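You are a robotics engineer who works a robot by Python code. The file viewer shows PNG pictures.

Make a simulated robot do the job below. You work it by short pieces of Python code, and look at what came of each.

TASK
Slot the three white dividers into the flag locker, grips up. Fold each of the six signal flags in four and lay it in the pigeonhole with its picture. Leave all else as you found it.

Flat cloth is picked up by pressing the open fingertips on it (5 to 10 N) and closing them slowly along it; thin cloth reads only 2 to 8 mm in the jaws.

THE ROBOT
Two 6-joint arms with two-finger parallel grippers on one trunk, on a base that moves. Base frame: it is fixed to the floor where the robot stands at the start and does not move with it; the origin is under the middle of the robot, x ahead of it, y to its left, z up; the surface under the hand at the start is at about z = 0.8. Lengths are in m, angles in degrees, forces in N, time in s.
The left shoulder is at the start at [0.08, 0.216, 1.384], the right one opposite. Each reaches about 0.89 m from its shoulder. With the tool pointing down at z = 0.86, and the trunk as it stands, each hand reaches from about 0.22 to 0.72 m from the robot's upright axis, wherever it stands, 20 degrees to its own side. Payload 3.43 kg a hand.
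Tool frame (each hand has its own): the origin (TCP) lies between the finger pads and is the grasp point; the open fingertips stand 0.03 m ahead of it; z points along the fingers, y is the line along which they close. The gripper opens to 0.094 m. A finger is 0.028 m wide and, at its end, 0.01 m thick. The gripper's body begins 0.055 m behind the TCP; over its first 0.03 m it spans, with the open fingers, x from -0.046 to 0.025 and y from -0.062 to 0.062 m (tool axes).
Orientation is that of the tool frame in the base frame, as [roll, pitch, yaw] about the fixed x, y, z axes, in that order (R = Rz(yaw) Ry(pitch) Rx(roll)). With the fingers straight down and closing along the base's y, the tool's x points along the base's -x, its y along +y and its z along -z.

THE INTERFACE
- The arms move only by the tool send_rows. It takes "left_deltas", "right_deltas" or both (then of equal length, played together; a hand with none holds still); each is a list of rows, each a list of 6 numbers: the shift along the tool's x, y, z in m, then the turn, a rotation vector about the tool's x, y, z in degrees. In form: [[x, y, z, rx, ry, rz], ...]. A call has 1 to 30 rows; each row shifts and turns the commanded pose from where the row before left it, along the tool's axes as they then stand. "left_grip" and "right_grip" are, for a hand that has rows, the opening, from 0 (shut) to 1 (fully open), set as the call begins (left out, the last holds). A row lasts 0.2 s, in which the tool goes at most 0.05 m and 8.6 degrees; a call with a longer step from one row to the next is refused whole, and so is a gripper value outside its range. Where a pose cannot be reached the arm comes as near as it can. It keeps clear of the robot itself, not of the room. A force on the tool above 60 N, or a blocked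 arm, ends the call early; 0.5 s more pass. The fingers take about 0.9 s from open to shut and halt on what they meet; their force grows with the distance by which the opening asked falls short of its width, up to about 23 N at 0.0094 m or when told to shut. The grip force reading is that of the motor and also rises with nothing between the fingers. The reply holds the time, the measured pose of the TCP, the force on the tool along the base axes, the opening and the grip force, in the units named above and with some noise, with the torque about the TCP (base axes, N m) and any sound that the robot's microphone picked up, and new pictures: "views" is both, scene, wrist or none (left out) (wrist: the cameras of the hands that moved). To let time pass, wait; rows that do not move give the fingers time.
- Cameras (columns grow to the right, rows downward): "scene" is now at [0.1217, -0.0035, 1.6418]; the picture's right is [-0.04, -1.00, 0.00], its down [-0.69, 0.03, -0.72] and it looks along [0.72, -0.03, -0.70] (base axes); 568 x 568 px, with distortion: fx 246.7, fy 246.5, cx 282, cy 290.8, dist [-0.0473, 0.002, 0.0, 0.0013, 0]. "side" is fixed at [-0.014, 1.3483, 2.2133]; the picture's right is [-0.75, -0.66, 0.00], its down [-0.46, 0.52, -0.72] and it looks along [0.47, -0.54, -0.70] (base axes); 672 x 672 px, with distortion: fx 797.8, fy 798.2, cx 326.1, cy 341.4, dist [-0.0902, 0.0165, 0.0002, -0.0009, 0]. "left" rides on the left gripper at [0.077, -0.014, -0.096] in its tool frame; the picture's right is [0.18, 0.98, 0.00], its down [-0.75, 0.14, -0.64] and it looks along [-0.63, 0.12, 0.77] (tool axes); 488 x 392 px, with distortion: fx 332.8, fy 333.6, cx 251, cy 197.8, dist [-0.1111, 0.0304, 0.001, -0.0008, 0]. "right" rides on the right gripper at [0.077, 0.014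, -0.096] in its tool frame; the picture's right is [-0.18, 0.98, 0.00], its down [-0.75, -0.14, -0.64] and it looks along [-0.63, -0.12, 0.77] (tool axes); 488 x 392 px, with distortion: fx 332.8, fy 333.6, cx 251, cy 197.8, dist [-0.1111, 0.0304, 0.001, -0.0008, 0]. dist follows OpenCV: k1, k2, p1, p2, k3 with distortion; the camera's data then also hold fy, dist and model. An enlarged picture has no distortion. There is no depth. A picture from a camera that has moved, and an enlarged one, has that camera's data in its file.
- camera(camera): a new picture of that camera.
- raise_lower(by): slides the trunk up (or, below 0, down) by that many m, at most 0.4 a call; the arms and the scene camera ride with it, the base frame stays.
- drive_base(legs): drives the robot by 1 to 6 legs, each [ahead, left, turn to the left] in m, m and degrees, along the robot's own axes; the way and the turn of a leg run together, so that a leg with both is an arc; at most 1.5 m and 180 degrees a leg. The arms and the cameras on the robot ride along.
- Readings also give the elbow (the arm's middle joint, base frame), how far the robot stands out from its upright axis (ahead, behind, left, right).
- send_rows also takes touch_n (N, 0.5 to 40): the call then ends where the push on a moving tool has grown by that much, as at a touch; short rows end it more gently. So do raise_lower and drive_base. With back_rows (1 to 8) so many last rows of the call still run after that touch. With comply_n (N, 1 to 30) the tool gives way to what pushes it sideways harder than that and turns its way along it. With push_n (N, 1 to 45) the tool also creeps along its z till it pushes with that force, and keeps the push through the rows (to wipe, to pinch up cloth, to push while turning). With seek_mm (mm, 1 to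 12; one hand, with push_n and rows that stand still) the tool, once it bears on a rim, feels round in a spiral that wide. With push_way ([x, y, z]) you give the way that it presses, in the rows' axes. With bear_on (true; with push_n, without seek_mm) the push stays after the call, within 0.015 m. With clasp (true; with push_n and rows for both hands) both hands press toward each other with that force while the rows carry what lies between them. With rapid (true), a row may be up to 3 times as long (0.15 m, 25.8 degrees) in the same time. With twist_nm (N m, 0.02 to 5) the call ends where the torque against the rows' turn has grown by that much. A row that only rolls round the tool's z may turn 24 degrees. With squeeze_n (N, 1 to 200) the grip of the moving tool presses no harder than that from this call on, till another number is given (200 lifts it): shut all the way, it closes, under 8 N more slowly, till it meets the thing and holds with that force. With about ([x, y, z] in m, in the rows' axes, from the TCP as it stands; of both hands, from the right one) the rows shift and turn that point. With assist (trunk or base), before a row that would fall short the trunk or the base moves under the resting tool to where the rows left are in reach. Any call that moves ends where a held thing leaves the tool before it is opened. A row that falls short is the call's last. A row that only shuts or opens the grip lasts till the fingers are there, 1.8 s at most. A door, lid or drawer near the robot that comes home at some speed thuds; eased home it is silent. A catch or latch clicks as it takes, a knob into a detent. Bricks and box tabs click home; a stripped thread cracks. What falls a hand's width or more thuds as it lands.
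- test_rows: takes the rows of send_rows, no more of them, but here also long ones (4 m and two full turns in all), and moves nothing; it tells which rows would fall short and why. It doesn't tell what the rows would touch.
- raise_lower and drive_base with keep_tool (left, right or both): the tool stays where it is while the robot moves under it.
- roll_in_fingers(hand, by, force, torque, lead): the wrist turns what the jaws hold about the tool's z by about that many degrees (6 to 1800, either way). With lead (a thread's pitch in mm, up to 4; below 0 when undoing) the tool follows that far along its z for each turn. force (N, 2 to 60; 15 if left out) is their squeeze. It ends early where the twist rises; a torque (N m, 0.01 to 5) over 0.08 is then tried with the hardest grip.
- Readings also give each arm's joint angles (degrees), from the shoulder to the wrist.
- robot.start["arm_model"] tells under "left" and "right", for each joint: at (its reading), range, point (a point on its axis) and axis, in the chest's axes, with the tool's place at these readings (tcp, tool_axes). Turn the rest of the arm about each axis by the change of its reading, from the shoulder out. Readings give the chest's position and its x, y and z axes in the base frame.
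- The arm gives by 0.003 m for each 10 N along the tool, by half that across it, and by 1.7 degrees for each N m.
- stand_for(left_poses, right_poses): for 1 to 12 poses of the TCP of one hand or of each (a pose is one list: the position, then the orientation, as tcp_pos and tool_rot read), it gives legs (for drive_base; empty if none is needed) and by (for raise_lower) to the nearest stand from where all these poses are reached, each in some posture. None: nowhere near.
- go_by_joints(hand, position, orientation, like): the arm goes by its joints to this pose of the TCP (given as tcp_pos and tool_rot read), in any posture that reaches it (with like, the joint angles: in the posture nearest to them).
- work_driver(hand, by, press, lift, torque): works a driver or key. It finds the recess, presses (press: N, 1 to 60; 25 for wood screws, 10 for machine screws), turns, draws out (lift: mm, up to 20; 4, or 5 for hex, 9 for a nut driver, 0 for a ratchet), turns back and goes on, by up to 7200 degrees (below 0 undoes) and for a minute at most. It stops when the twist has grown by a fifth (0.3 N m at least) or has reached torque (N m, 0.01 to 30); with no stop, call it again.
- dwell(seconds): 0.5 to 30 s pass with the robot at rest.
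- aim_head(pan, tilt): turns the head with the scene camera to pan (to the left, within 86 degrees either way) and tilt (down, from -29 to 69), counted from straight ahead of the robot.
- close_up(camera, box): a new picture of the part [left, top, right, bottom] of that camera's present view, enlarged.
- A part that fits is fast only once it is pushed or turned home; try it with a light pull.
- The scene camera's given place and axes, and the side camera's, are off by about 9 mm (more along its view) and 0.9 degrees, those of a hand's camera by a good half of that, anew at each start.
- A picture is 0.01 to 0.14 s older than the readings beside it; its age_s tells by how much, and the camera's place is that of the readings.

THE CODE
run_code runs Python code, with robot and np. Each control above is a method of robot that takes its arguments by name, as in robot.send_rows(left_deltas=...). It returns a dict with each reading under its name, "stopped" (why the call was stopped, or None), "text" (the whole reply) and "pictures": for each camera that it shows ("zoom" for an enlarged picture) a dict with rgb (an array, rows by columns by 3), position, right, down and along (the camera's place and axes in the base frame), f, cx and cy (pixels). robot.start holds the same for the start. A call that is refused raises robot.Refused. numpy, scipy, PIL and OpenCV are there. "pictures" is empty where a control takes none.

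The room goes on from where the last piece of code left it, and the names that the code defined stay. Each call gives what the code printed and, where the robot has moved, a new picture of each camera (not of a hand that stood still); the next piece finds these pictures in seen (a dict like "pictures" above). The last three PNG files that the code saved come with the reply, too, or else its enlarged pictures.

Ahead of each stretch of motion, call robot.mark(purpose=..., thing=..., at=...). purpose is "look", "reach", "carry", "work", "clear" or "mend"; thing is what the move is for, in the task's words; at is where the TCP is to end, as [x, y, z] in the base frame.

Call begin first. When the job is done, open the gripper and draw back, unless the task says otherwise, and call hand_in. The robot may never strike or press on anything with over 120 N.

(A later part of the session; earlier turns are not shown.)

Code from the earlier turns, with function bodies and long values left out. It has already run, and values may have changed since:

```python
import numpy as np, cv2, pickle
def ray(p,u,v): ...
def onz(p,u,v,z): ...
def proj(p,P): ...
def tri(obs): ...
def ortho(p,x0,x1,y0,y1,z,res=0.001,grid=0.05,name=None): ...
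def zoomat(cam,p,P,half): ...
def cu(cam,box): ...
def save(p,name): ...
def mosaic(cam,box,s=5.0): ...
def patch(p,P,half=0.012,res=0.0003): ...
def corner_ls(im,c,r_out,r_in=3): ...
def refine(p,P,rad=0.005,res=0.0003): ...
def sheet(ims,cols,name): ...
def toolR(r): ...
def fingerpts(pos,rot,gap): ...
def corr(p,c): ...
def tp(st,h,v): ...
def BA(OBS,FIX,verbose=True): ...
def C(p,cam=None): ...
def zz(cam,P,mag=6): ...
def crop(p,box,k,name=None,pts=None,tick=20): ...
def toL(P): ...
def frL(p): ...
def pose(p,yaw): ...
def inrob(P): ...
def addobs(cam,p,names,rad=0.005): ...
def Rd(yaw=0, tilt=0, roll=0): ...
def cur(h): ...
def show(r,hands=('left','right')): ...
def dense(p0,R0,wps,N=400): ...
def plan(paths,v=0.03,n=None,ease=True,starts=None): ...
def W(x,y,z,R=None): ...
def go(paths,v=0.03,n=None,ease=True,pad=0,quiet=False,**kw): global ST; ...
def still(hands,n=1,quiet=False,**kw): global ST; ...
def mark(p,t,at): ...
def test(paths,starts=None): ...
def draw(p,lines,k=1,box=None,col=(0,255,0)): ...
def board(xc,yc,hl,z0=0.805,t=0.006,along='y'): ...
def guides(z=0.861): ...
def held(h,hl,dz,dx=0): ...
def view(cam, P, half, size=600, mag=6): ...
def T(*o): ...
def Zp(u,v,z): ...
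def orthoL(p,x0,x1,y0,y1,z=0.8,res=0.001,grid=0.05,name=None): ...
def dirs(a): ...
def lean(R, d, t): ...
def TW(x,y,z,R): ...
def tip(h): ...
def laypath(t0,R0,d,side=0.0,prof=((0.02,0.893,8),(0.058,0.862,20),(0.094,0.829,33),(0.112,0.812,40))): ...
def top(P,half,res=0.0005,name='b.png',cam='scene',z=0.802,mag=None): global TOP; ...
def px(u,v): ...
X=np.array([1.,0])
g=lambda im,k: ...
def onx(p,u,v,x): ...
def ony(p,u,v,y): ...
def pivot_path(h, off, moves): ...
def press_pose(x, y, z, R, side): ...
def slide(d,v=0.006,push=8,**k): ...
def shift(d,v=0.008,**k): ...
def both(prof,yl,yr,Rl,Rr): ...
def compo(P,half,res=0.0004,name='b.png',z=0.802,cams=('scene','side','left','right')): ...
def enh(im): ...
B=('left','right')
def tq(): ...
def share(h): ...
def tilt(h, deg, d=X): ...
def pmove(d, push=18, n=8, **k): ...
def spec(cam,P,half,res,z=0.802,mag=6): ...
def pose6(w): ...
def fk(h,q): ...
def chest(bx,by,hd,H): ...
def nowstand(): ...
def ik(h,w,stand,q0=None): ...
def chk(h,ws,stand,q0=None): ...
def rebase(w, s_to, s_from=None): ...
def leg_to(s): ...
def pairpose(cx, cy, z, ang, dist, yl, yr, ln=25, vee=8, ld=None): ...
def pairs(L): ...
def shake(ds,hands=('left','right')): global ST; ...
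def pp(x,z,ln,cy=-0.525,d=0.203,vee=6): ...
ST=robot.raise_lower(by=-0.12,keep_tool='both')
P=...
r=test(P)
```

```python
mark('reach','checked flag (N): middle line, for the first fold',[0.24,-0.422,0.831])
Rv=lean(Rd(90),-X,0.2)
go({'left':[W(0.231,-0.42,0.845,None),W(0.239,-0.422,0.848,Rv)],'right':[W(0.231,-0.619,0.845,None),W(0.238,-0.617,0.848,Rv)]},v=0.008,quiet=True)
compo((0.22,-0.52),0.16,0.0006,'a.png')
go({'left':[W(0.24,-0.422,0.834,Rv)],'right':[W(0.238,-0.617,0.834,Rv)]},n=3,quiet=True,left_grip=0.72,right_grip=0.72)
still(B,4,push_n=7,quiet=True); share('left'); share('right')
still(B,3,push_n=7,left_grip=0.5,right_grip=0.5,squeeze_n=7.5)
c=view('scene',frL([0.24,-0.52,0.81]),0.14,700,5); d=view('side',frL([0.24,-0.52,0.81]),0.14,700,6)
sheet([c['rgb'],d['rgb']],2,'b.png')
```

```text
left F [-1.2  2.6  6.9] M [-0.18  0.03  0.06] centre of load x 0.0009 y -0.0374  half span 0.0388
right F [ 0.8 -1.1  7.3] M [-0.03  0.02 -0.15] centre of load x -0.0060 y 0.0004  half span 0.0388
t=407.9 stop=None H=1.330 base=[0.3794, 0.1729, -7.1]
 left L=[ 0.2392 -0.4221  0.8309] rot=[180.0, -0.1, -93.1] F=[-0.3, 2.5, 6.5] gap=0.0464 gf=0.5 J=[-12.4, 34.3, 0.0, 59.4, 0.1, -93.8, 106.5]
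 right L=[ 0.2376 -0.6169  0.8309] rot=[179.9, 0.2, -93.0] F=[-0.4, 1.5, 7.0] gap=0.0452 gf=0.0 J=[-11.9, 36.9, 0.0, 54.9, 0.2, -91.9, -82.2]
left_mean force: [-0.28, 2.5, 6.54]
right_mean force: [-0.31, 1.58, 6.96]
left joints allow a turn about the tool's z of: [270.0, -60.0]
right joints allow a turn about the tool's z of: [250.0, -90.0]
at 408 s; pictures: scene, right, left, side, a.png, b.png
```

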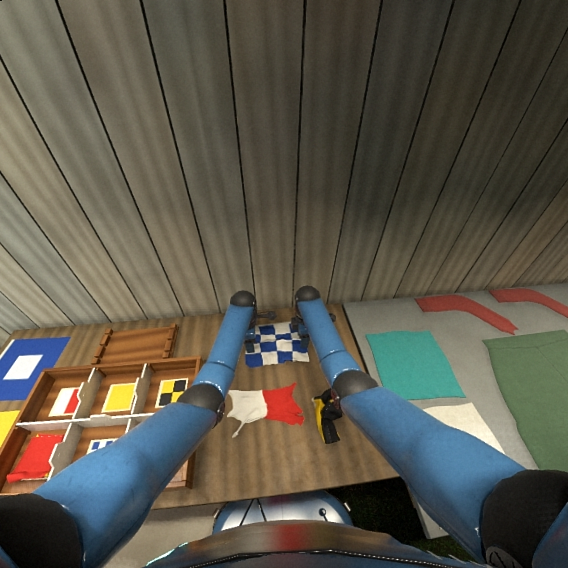

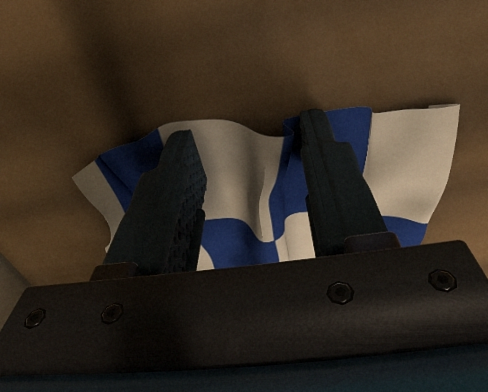

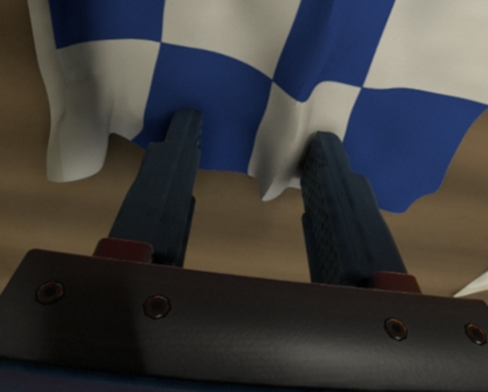

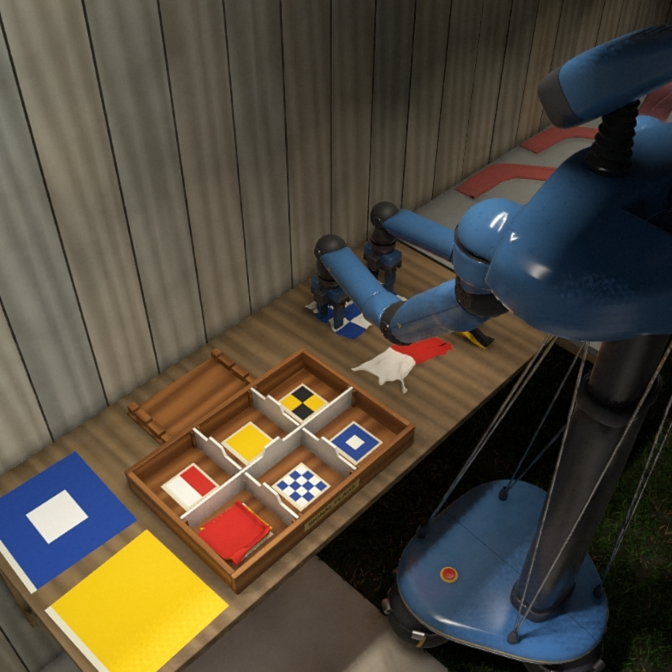

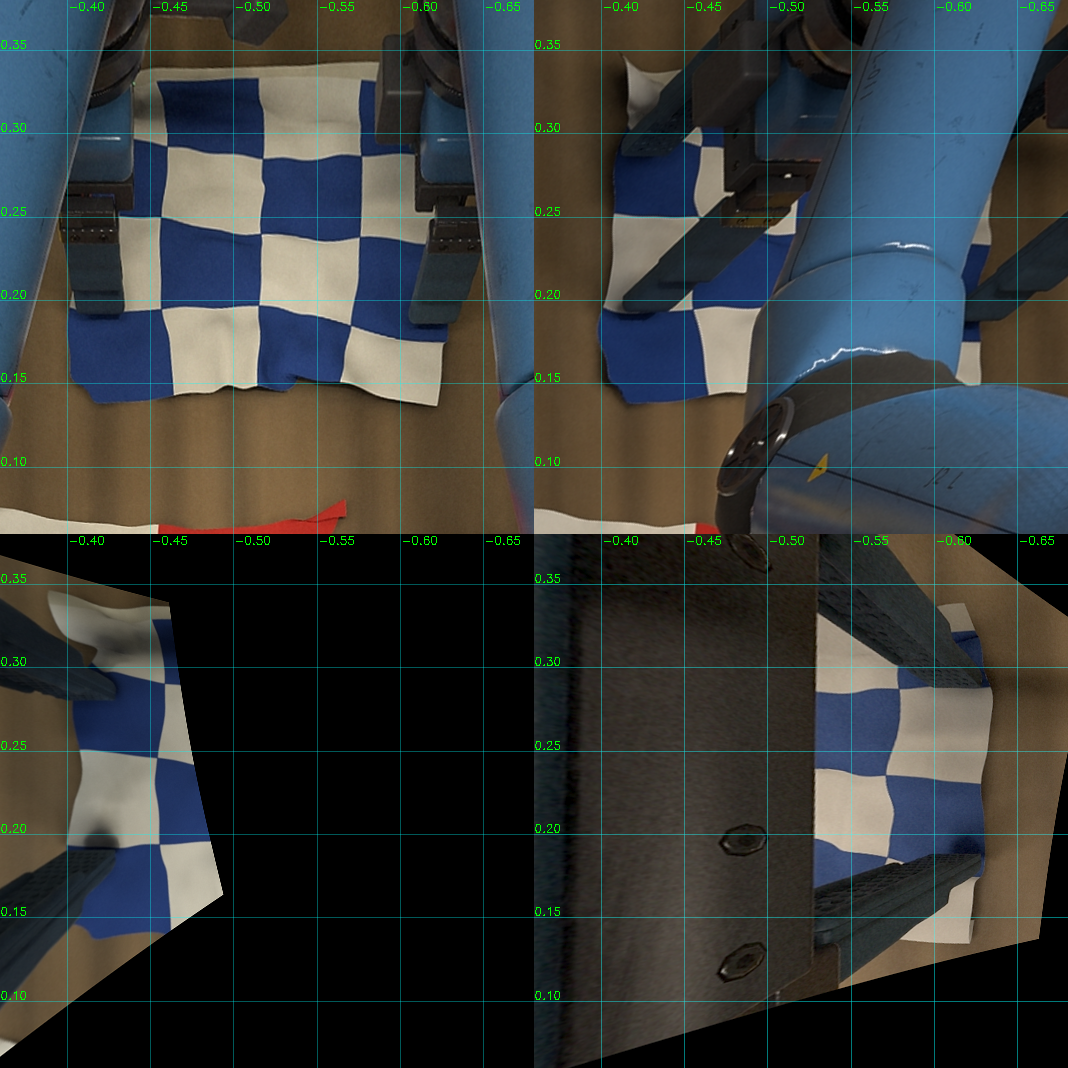

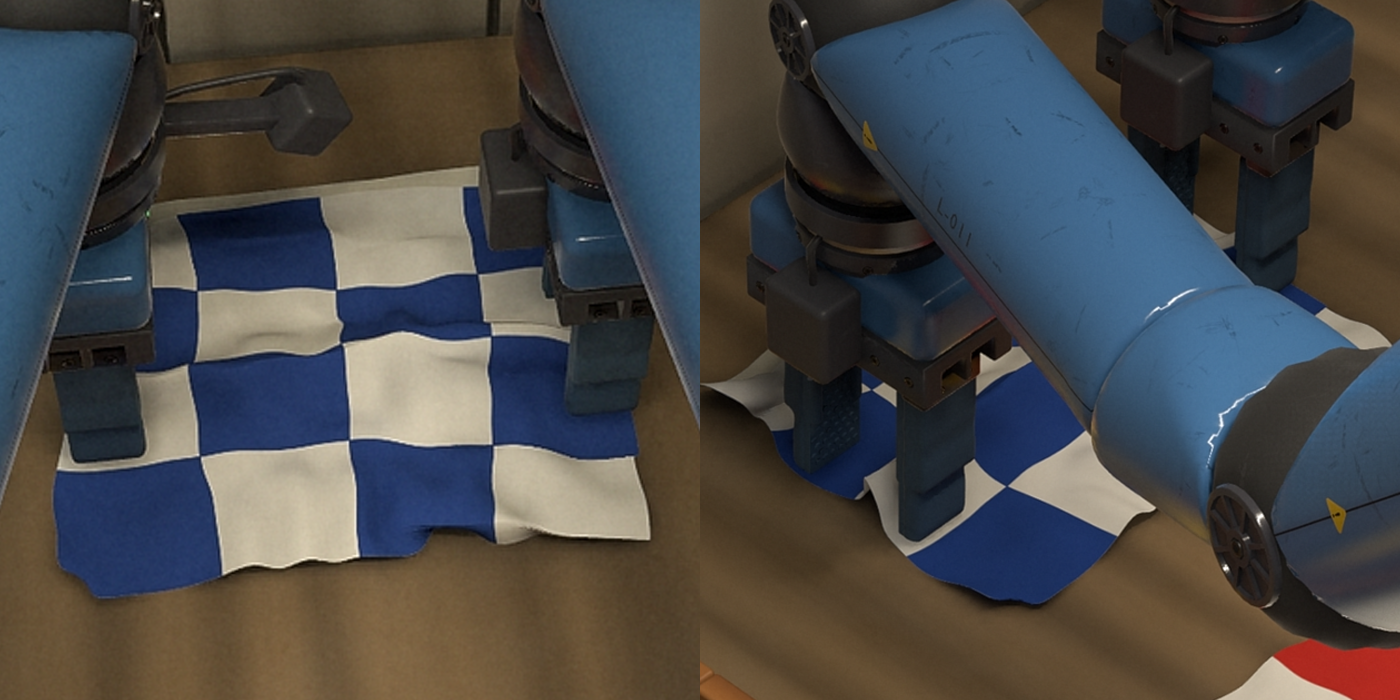

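```python
still(B,8,push_n=7,left_grip=0,right_grip=0,squeeze_n=7.5)
c=view('scene',frL([0.24,-0.52,0.81]),0.14,700,5); d=view('side',frL([0.24,-0.52,0.81]),0.14,700,6)
sheet([c['rgb'],d['rgb']],2,'b.png')
```

```text
t=412.9 stop=None H=1.330 base=[0.3794, 0.1729, -7.1]
 left L=[ 0.2401 -0.4221  0.8309] rot=[180.0, -0.2, -93.1] F=[0.6, 1.0, 6.1] gap=0.0020 gf=6.7 J=[-12.4, 34.4, 0.0, 59.2, 0.1, -93.7, 106.5]
 right L=[ 0.2379 -0.617   0.8309] rot=[-179.9, 0.3, -92.9] F=[-0.1, 1.7, 7.7] gap=0.0020 gf=7.7 J=[-11.9, 36.7, 0.0, 55.1, 0.3, -91.8, -82.3]
left_mean force: [0.15, 1.75, 6.89]
right_mean force: [0.55, 1.63, 7.31]
left joints allow a turn about the tool's z of: [270.0, -60.0]
right joints allow a turn about the tool's z of: [250.0, -90.0]
at 413 s; pictures: scene, right, left, side, b.png
```

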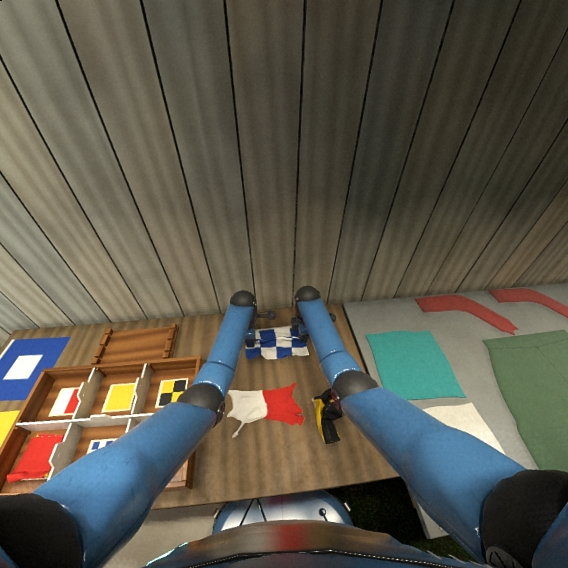

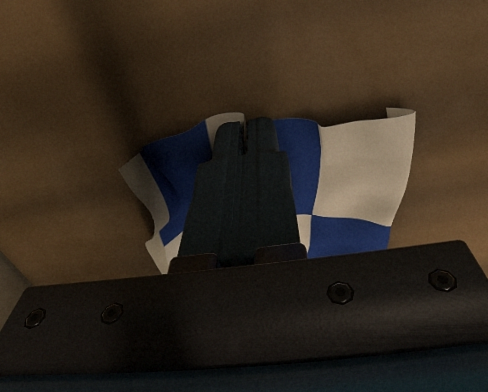

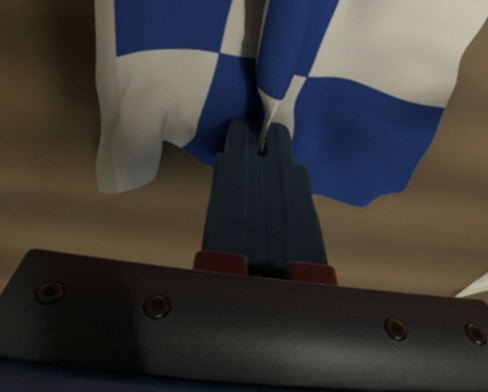

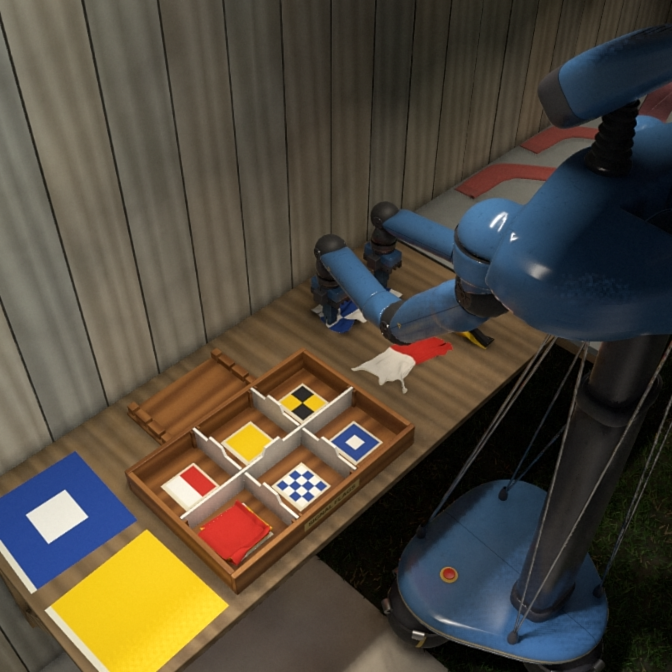

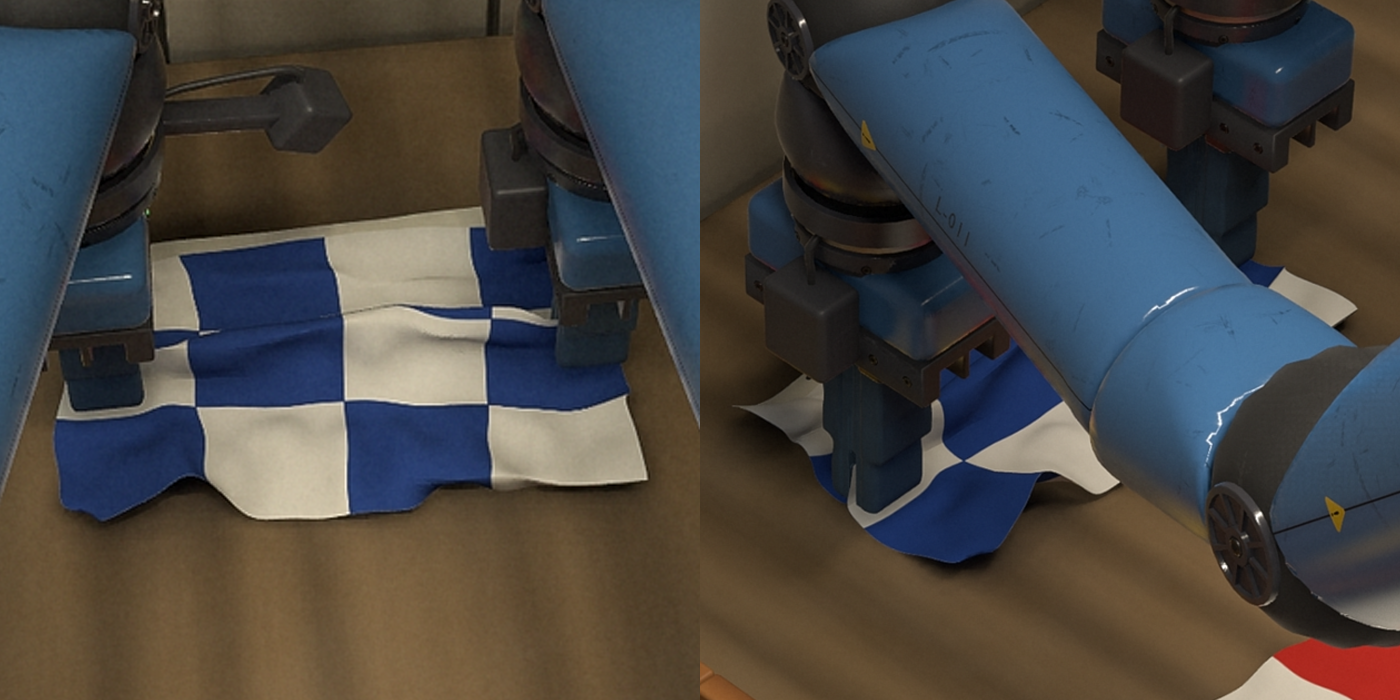

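```python
mark('work','checked flag (N): first fold',[0.25,-0.422,0.925])
P={'left':[W(0.242,-0.422,0.88,Rd(90)),W(0.252,-0.422,0.928,Rd(90))],'right':[W(0.240,-0.617,0.88,Rd(90)),W(0.250,-0.617,0.928,Rd(90))]}
r=test(P)
if r['text'].startswith('every'):
    go(P,v=0.017,left_grip=0,right_grip=0,squeeze_n=200)
    c=view('scene',frL([0.25,-0.52,0.85]),0.14,700,5); d=view('side',frL([0.25,-0.47,0.85]),0.14,700,6)
    sheet([c['rgb'],d['rgb']],2,'b.png')
```

```text
every row is in reach
t=414.7 stop=None H=1.330 base=[0.3794, 0.1729, -7.1]
 left L=[ 0.2526 -0.4215  0.9225] rot=[179.8, -0.1, -93.1] F=[-1.1, 0.8, -3.6] gap=0.0018 gf=23.6 J=[-12.0, 37.9, 0.0, 69.7, 0.2, -107.8, 106.1]
 right L=[ 0.2502 -0.617   0.9227] rot=[179.7, -0.3, -93.0] F=[1.2, 0.2, -1.5] gap=0.0020 gf=7.7 J=[-11.9, 40.1, 0.0, 65.9, -0.2, -106.2, -82.3]
left joints allow a turn about the tool's z of: [270.0, -60.0]
right joints allow a turn about the tool's z of: [250.0, -90.0]
at 415 s; pictures: scene, right, left, side, b.png
```

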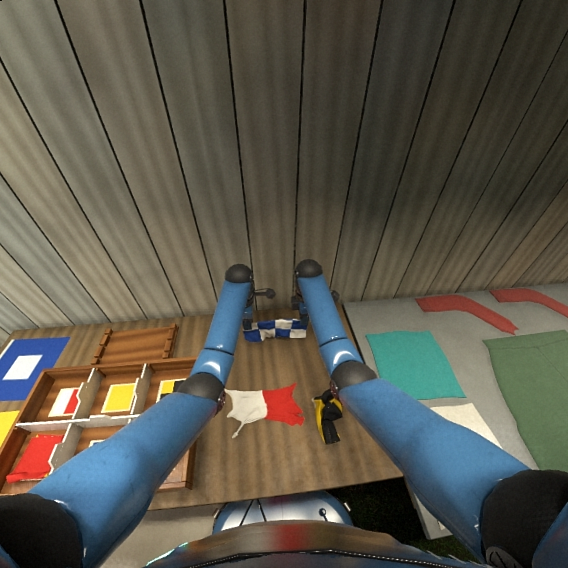

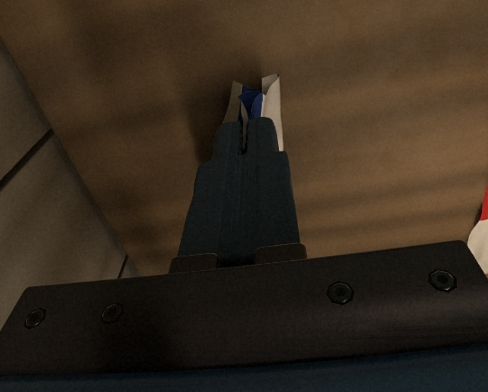

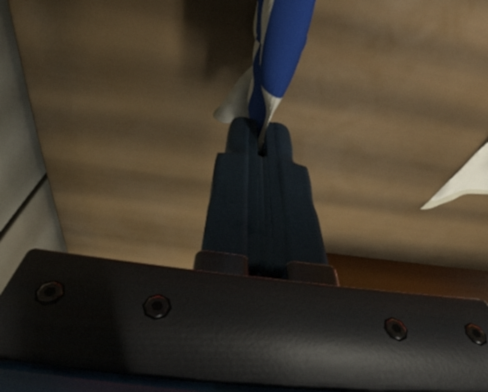

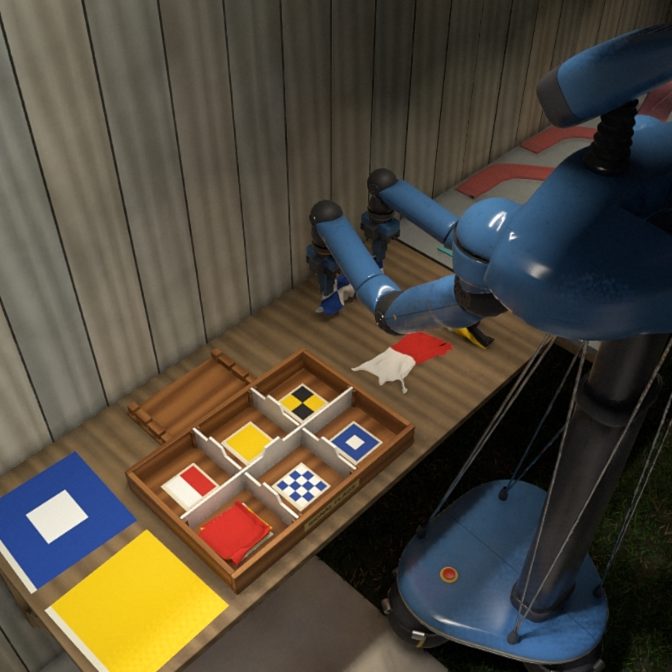

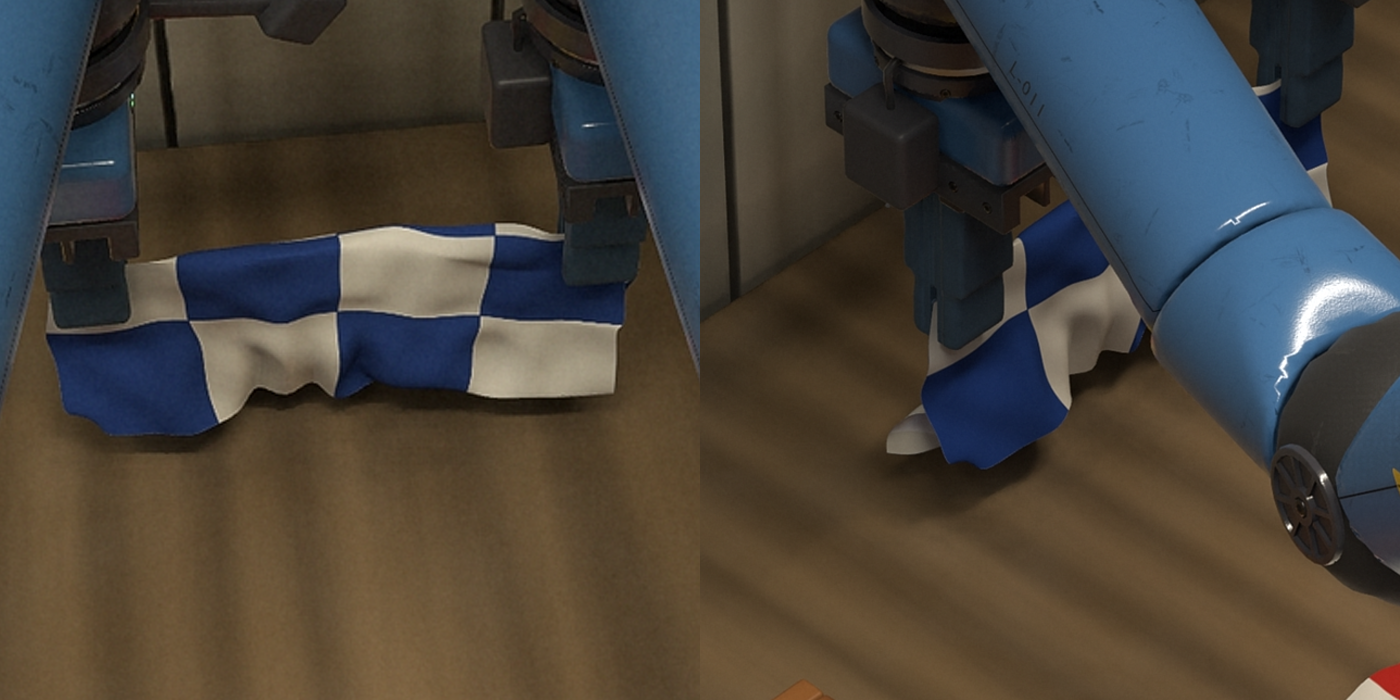

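```python
prof=((0.016,0.872,10),(0.046,0.847,22),(0.074,0.822,34),(0.09,0.811,40))
P={h:laypath(tip(h),Rd(90),(-1,0),prof=prof) for h in B}
r=test(P)
if r['text'].startswith('every'):
    mark('work','checked flag (N): first fold',toL(P['left'][-1][0]))
    go(P,v=0.017)
    compo((0.2,-0.52),0.16,0.0006,'b.png')
```

```text
every row is in reach
t=418.5 stop=None H=1.330 base=[0.3794, 0.1729, -7.1]
 left L=[ 0.1423 -0.4214  0.834 ] rot=[-140.0, 0.0, -93.3] F=[1.2, 1.0, -1.8] gap=0.0018 gf=22.5 J=[-23.3, -2.6, 0.0, 103.8, -18.8, -65.7, 119.5]
 right L=[ 0.1407 -0.6164  0.8345] rot=[-140.0, 0.3, -93.3] F=[1.9, 0.1, 1.2] gap=0.0020 gf=8.1 J=[-17.5, -2.6, 0.0, 103.8, -9.6, -62.3, -74.8]
left joints allow a turn about the tool's z of: [290.0, -50.0]
right joints allow a turn about the tool's z of: [240.0, -90.0]
at 419 s; pictures: scene, right, left, side, b.png
```

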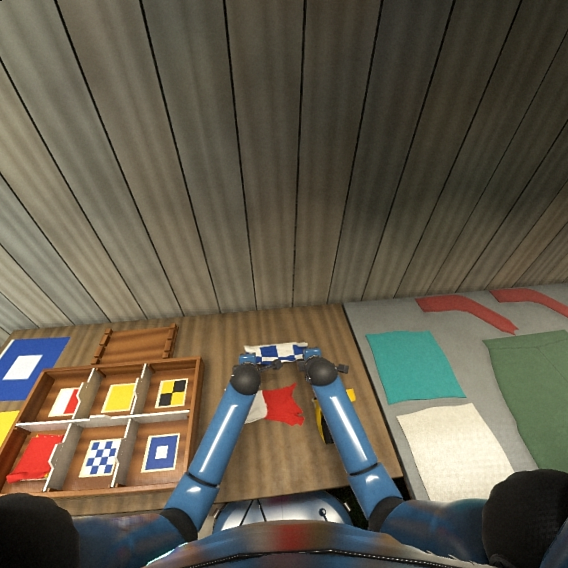

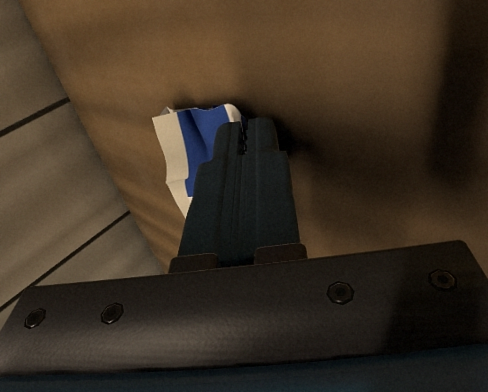

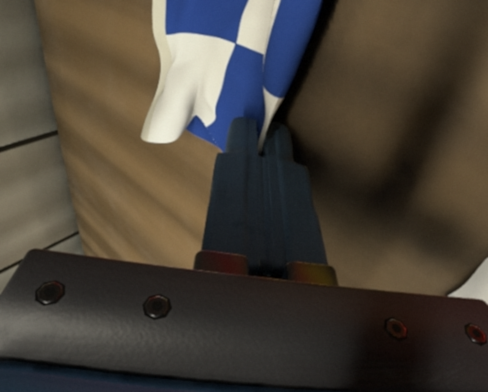

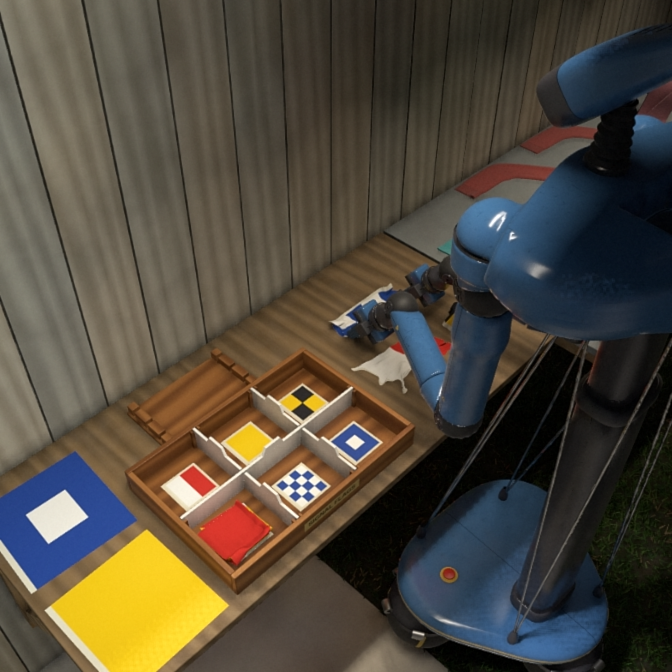

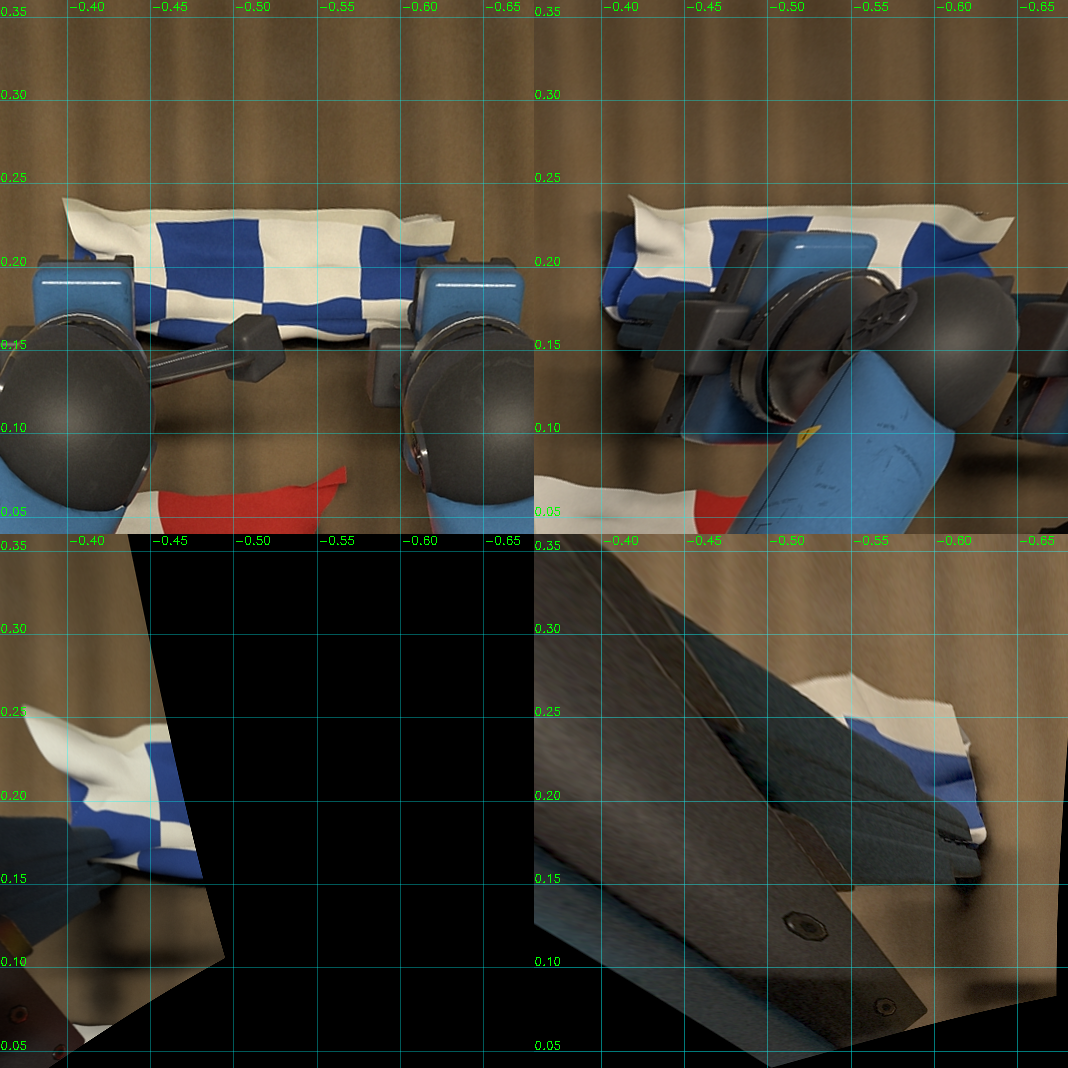

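```python
def backoff(h,d=0.03):
    p,R=cur(h); return (p-d*R[:,2],R)
mark('clear','checked flag (N)',[0.12,-0.42,0.86])
still(B,2,quiet=True,left_grip=0.14,right_grip=0.14)
P={'left':[backoff('left',0.032),TW(0.135,-0.43,0.88,lean(Rd(70),X,25)),TW(0.165,-0.48,0.885,lean(Rd(30),X,8)),TW(0.185,-0.517,0.86,Rd(0))],
   'right':[backoff('right',0.032),TW(0.125,-0.635,0.88,lean(Rd(90),X,33)),TW(0.11,-0.69,0.91,lean(Rd(85),X,25)),TW(0.10,-0.73,0.93,lean(Rd(80),X,22))]}
r=test(P)
if r['text'].startswith('every'):
    mark('reach','checked flag (N): middle of the strip, for the second fold',[0.185,-0.517,0.89])
    go(P,v=0.035,left_grip=0.3,right_grip=0.3)
    compo((0.19,-0.52),0.15,0.0005,'b.png')
```

```text
every row is in reach
t=424.2 stop=None H=1.330 base=[0.3794, 0.1729, -7.1]
 left L=[ 0.1847 -0.5171  0.8899] rot=[179.9, 0.1, 177.0] F=[0.0, 2.6, -1.1] gap=0.0278 gf=0.0 J=[-24.0, 31.8, 0.0, 74.5, -0.2, -106.2, 28.0]
 right L=[ 0.0894 -0.7299  0.9586] rot=[-158.4, 3.5, -102.1] F=[0.3, 1.9, 0.2] gap=0.0280 gf=0.1 J=[1.8, 5.1, 0.0, 125.1, 2.2, -108.4, -85.1]
left joints allow a turn about the tool's z of: [200.0, -140.0]
right joints allow a turn about the tool's z of: [250.0, -80.0]
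at 424 s; pictures: scene, right, left, side, b.png
```

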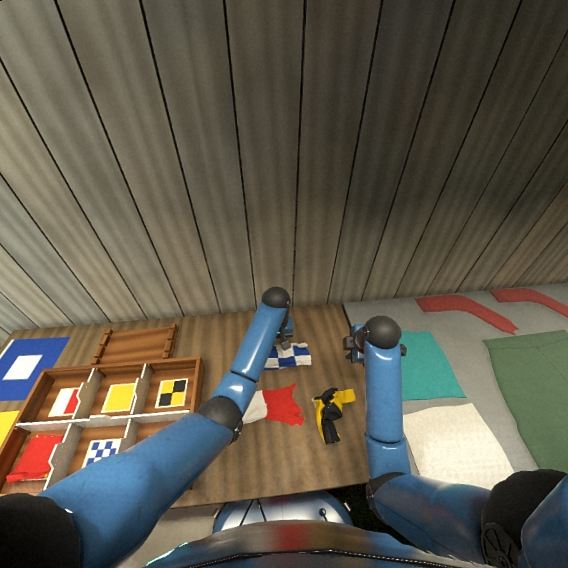

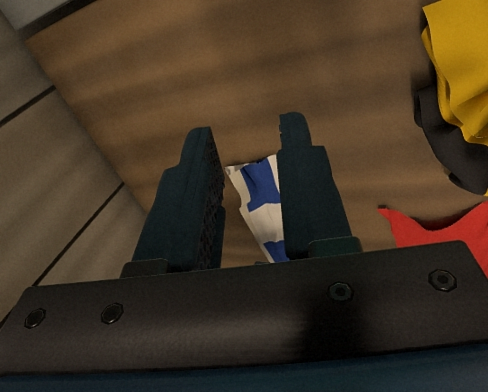

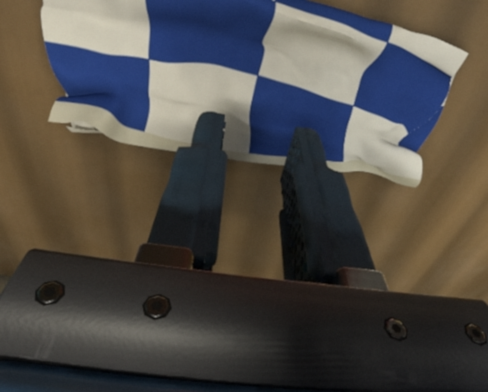

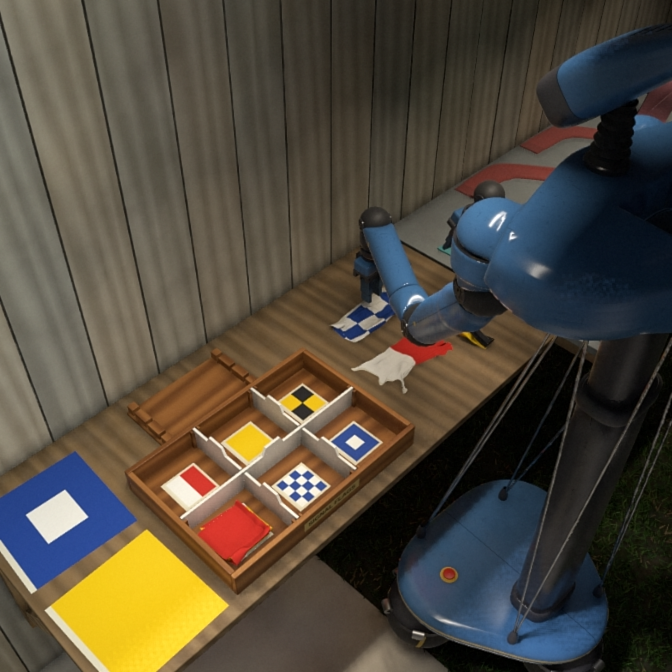

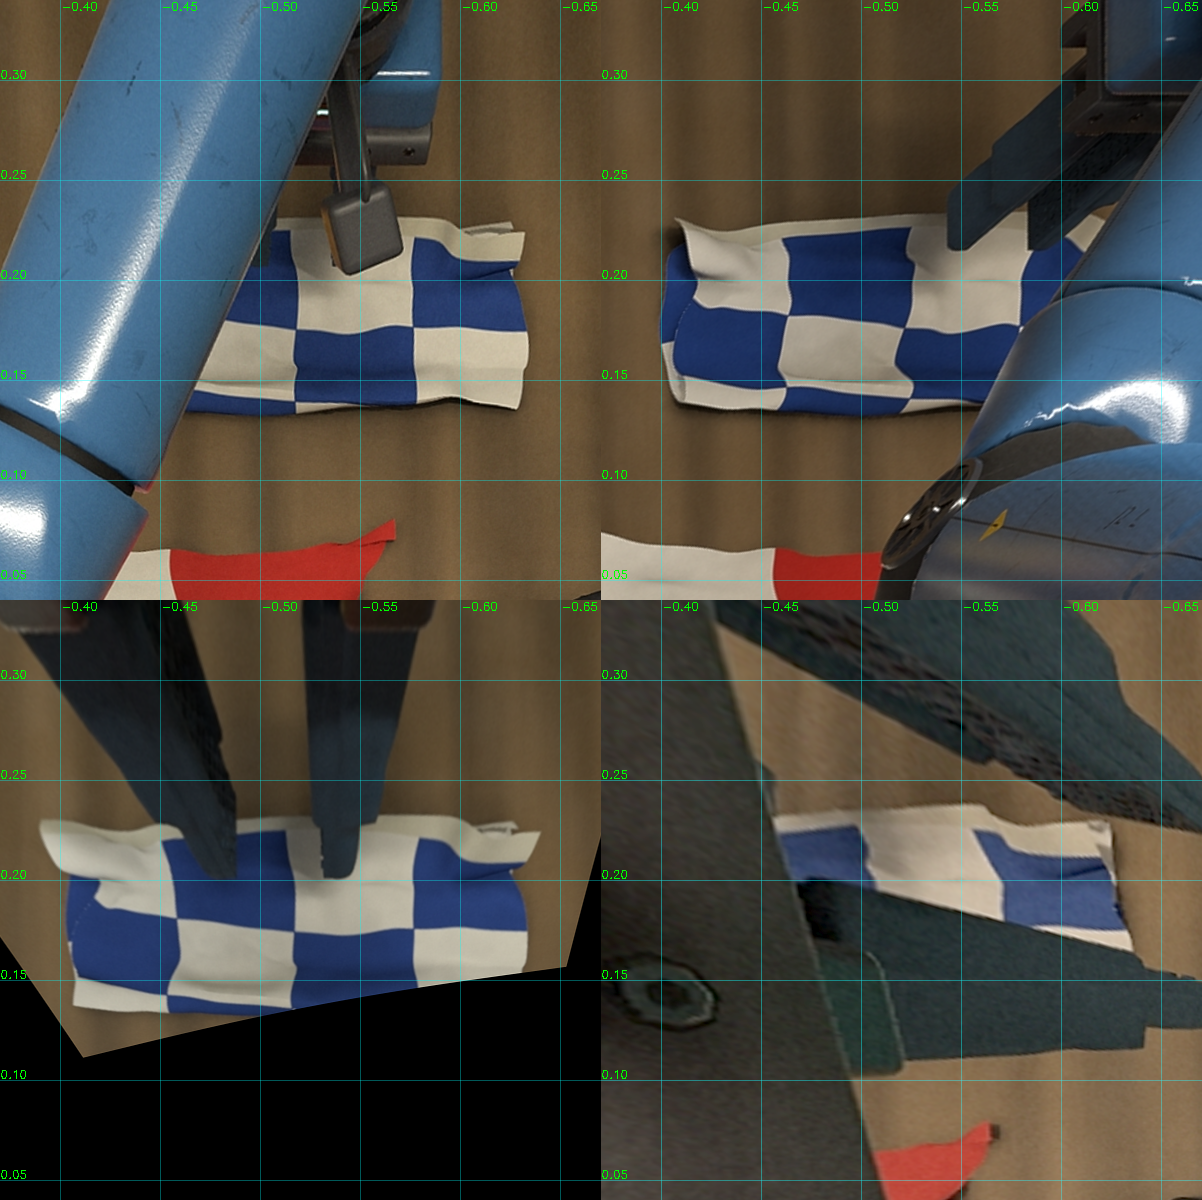

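```python
go({'left':[W(0.181,-0.518,0.836,Rd(0))]},v=0.014,quiet=True,left_grip=0.75)
still(['left'],5,push_n=8,quiet=True); print(ST['left_ft_force'],ST['left_moment'],ST['left_finger_gap'])
still(['left'],3,push_n=8,left_grip=0.5,squeeze_n=7.5)
d=view('side',frL([0.18,-0.52,0.81]),0.12,600,6); f=robot.camera(camera='left')['pictures']['left']
sheet([d['rgb'],cv2.resize(f['rgb'],(747,600))[:,70:670]],2,'b.png')
```

```text
[-1.2, 3.1, 8.8] [-0.01, 0.06, 0.2] 0.0704
t=429.6 stop=None H=1.330 base=[0.3794, 0.173, -7.1]
 left L=[ 0.1818 -0.5187  0.8312] rot=[180.0, 0.1, 176.9] F=[0.8, 2.0, 8.4] gap=0.0470 gf=0.5 J=[-24.2, 30.7, 0.0, 65.7, -0.1, -96.3, 28.2]
left_mean force: [0.38, 1.48, 7.83]
right_mean force: [0.29, 1.31, 0.03]
left joints allow a turn about the tool's z of: [200.0, -140.0]
at 430 s; pictures: scene, left, side, b.png
```

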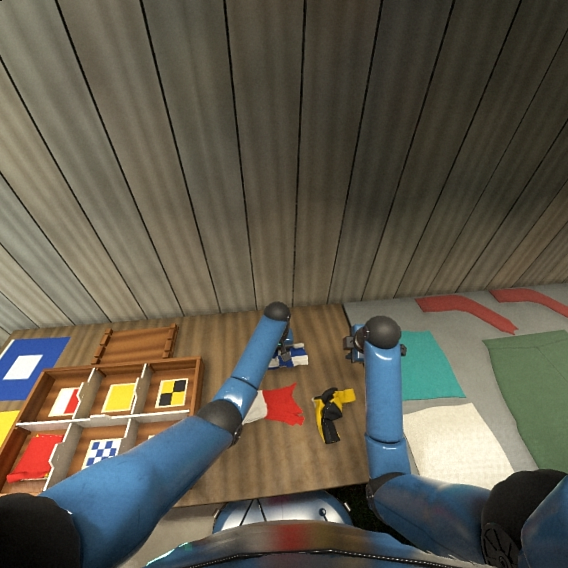

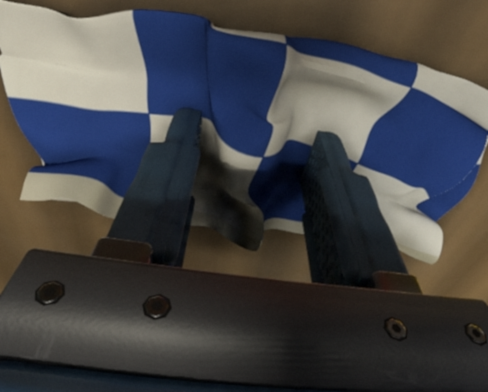

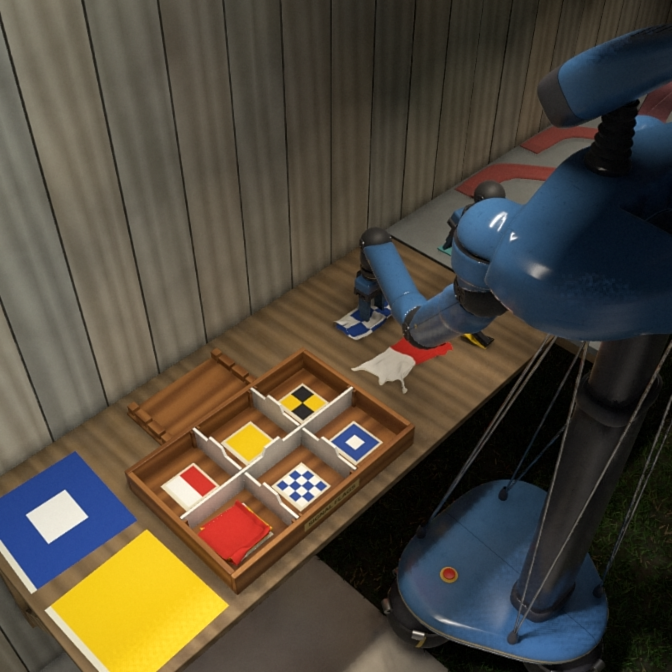

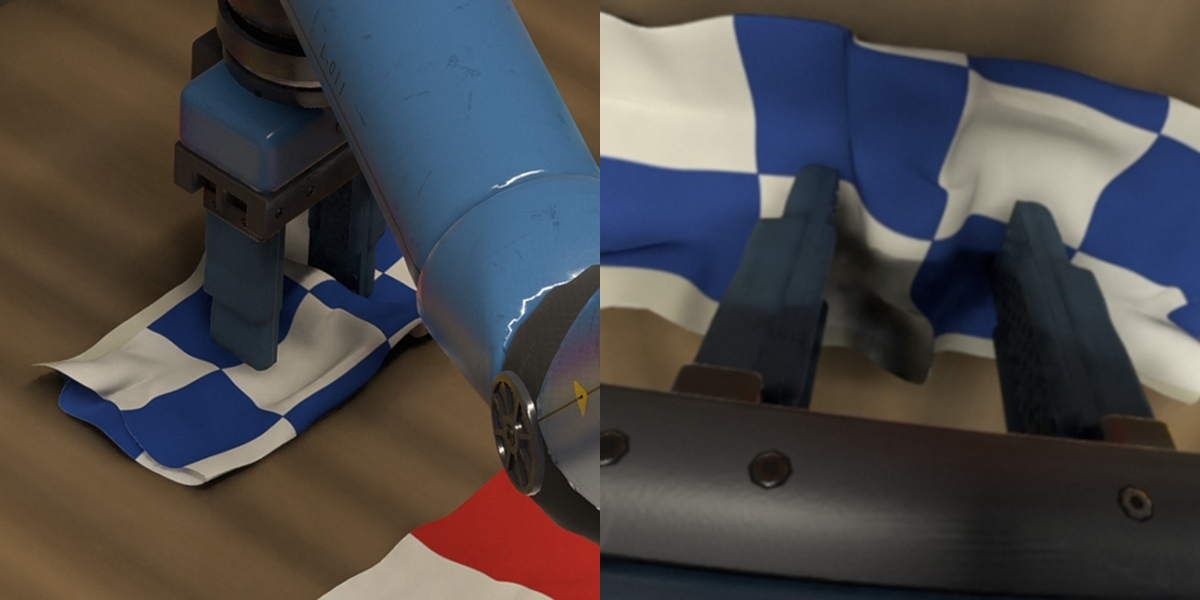

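```python
still(['left'],8,push_n=8,left_grip=0,squeeze_n=7.5)
if ST['left_finger_gap']>0.0015:
    mark('carry','checked flag (N) to its pigeonhole',[0.18,-0.518,1.0])
    ST=robot.raise_lower(by=0.165); show(ST)
    d=view('side',frL([0.18,-0.52,0.93]),0.12,600,6); c=view('scene',frL([0.18,-0.52,0.93]),0.12,600,6)
    sheet([d['rgb'],c['rgb']],2,'b.png')
def cellpath(wall,y,R,dz=0.0,prof=((0.033,0.962,18),(-0.02,0.915,25),(-0.055,0.885,25),(-0.091,0.855,25),(-0.109,0.821,25))):
    return [TW(wall+s,y,z+dz*max(0,(z-0.83)/0.1)**0.5,lean(R,X,t)) for s,z,t in prof]
for yw in (90,-90): chk('left',[TW(0.12,-0.25,0.99,lean(Rd(yw/2),X,8))]+cellpath(-0.003,0,Rd(yw),0.015),nowstand())
```

```text
t=436.5 stop=None H=1.330 base=[0.3794, 0.1729, -7.1]
 left L=[ 0.1823 -0.5187  0.8312] rot=[-179.7, 0.3, 176.9] F=[-0.5, 0.0, 7.1] gap=0.0026 gf=7.5 J=[-24.1, 30.6, 0.0, 65.9, 0.2, -96.2, 28.1]
left_mean force: [-0.49, -0.32, 7.57]
right_mean force: [-0.22, 1.06, 0.05]
left joints allow a turn about the tool's z of: [200.0, -140.0]
t=439.2 stop=None H=1.495 base=[0.3794, 0.1729, -7.1]
 left L=[ 0.1807 -0.5184  0.9896] rot=[-179.9, 0.0, 176.9] F=[0.4, 1.0, -1.7] gap=0.0026 gf=7.7 J=[-24.2, 30.3, 0.0, 65.3, 0.1, -95.5, 28.2]
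 right L=[ 0.0891 -0.7305  1.1229] rot=[-158.4, 3.5, -102.1] F=[1.7, 0.2, 0.5] gap=0.0280 gf=0.1 J=[1.9, 5.0, 0.0, 125.1, 2.2, -108.3, -85.1]
left [ 0.116 -0.25   1.02 ] J [   6.    5.  107.    0. -104.   43.] err 0.000 0.0 elbow [-0.22 -0.26  1.14]
left [0.021 0.    1.008] J [ 51.   2. 107.  13. -96.  46.] err 0.000 0.0 elbow [-0.26 -0.23  1.13]
left [-0.036  0.     0.956] J [ 62.  -7. 105.  21. -85.  33.] err 0.000 0.0 elbow [-0.29 -0.27  1.13]
left [-0.071  0.     0.923] J [ 67.  -9. 102.  22. -82.  26.] err 0.000 0.0 elbow [-0.3  -0.29  1.13]
left [-0.107  0.     0.89 ] J [ 74. -11.  97.  24. -78.  17.] err 0.000 0.0 elbow [-0.3  -0.3   1.13]
left [-0.125  0.     0.848] J [ 77. -10.  89.  25. -73.  10.] err 0.000 0.0 elbow [-0.3  -0.29  1.13]
left [ 0.116 -0.25   1.02 ] J [   6.    5.  107.    0. -104.  -47.] err 0.000 0.0 elbow [-0.22 -0.26  1.14]
left [0.021 0.    1.008] J [  51.    2.  107.   13.  -96. -134.] err 0.000 0.0 elbow [-0.26 -0.23  1.13]
left [-0.036  0.     0.956] J [  62.   -7.  105.   21.  -85. -147.] err 0.000 0.0 elbow [-0.29 -0.27  1.13]
left [-0.071  0.     0.923] J [  67.   -9.  102.   22.  -82. -154.] err 0.000 0.0 elbow [-0.3  -0.28  1.13]
left [-0.107  0.     0.89 ] J [  74.  -11.   97.   24.  -78. -163.] err 0.000 0.0 elbow [-0.3  -0.3   1.13]
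left [-0.125  0.     0.848] J [  77.  -10.   89.   25.  -73. -170.] err 0.000 0.0 elbow [-0.3  -0.29  1.13]
at 440 s; pictures: scene, right, left, side, b.png
```

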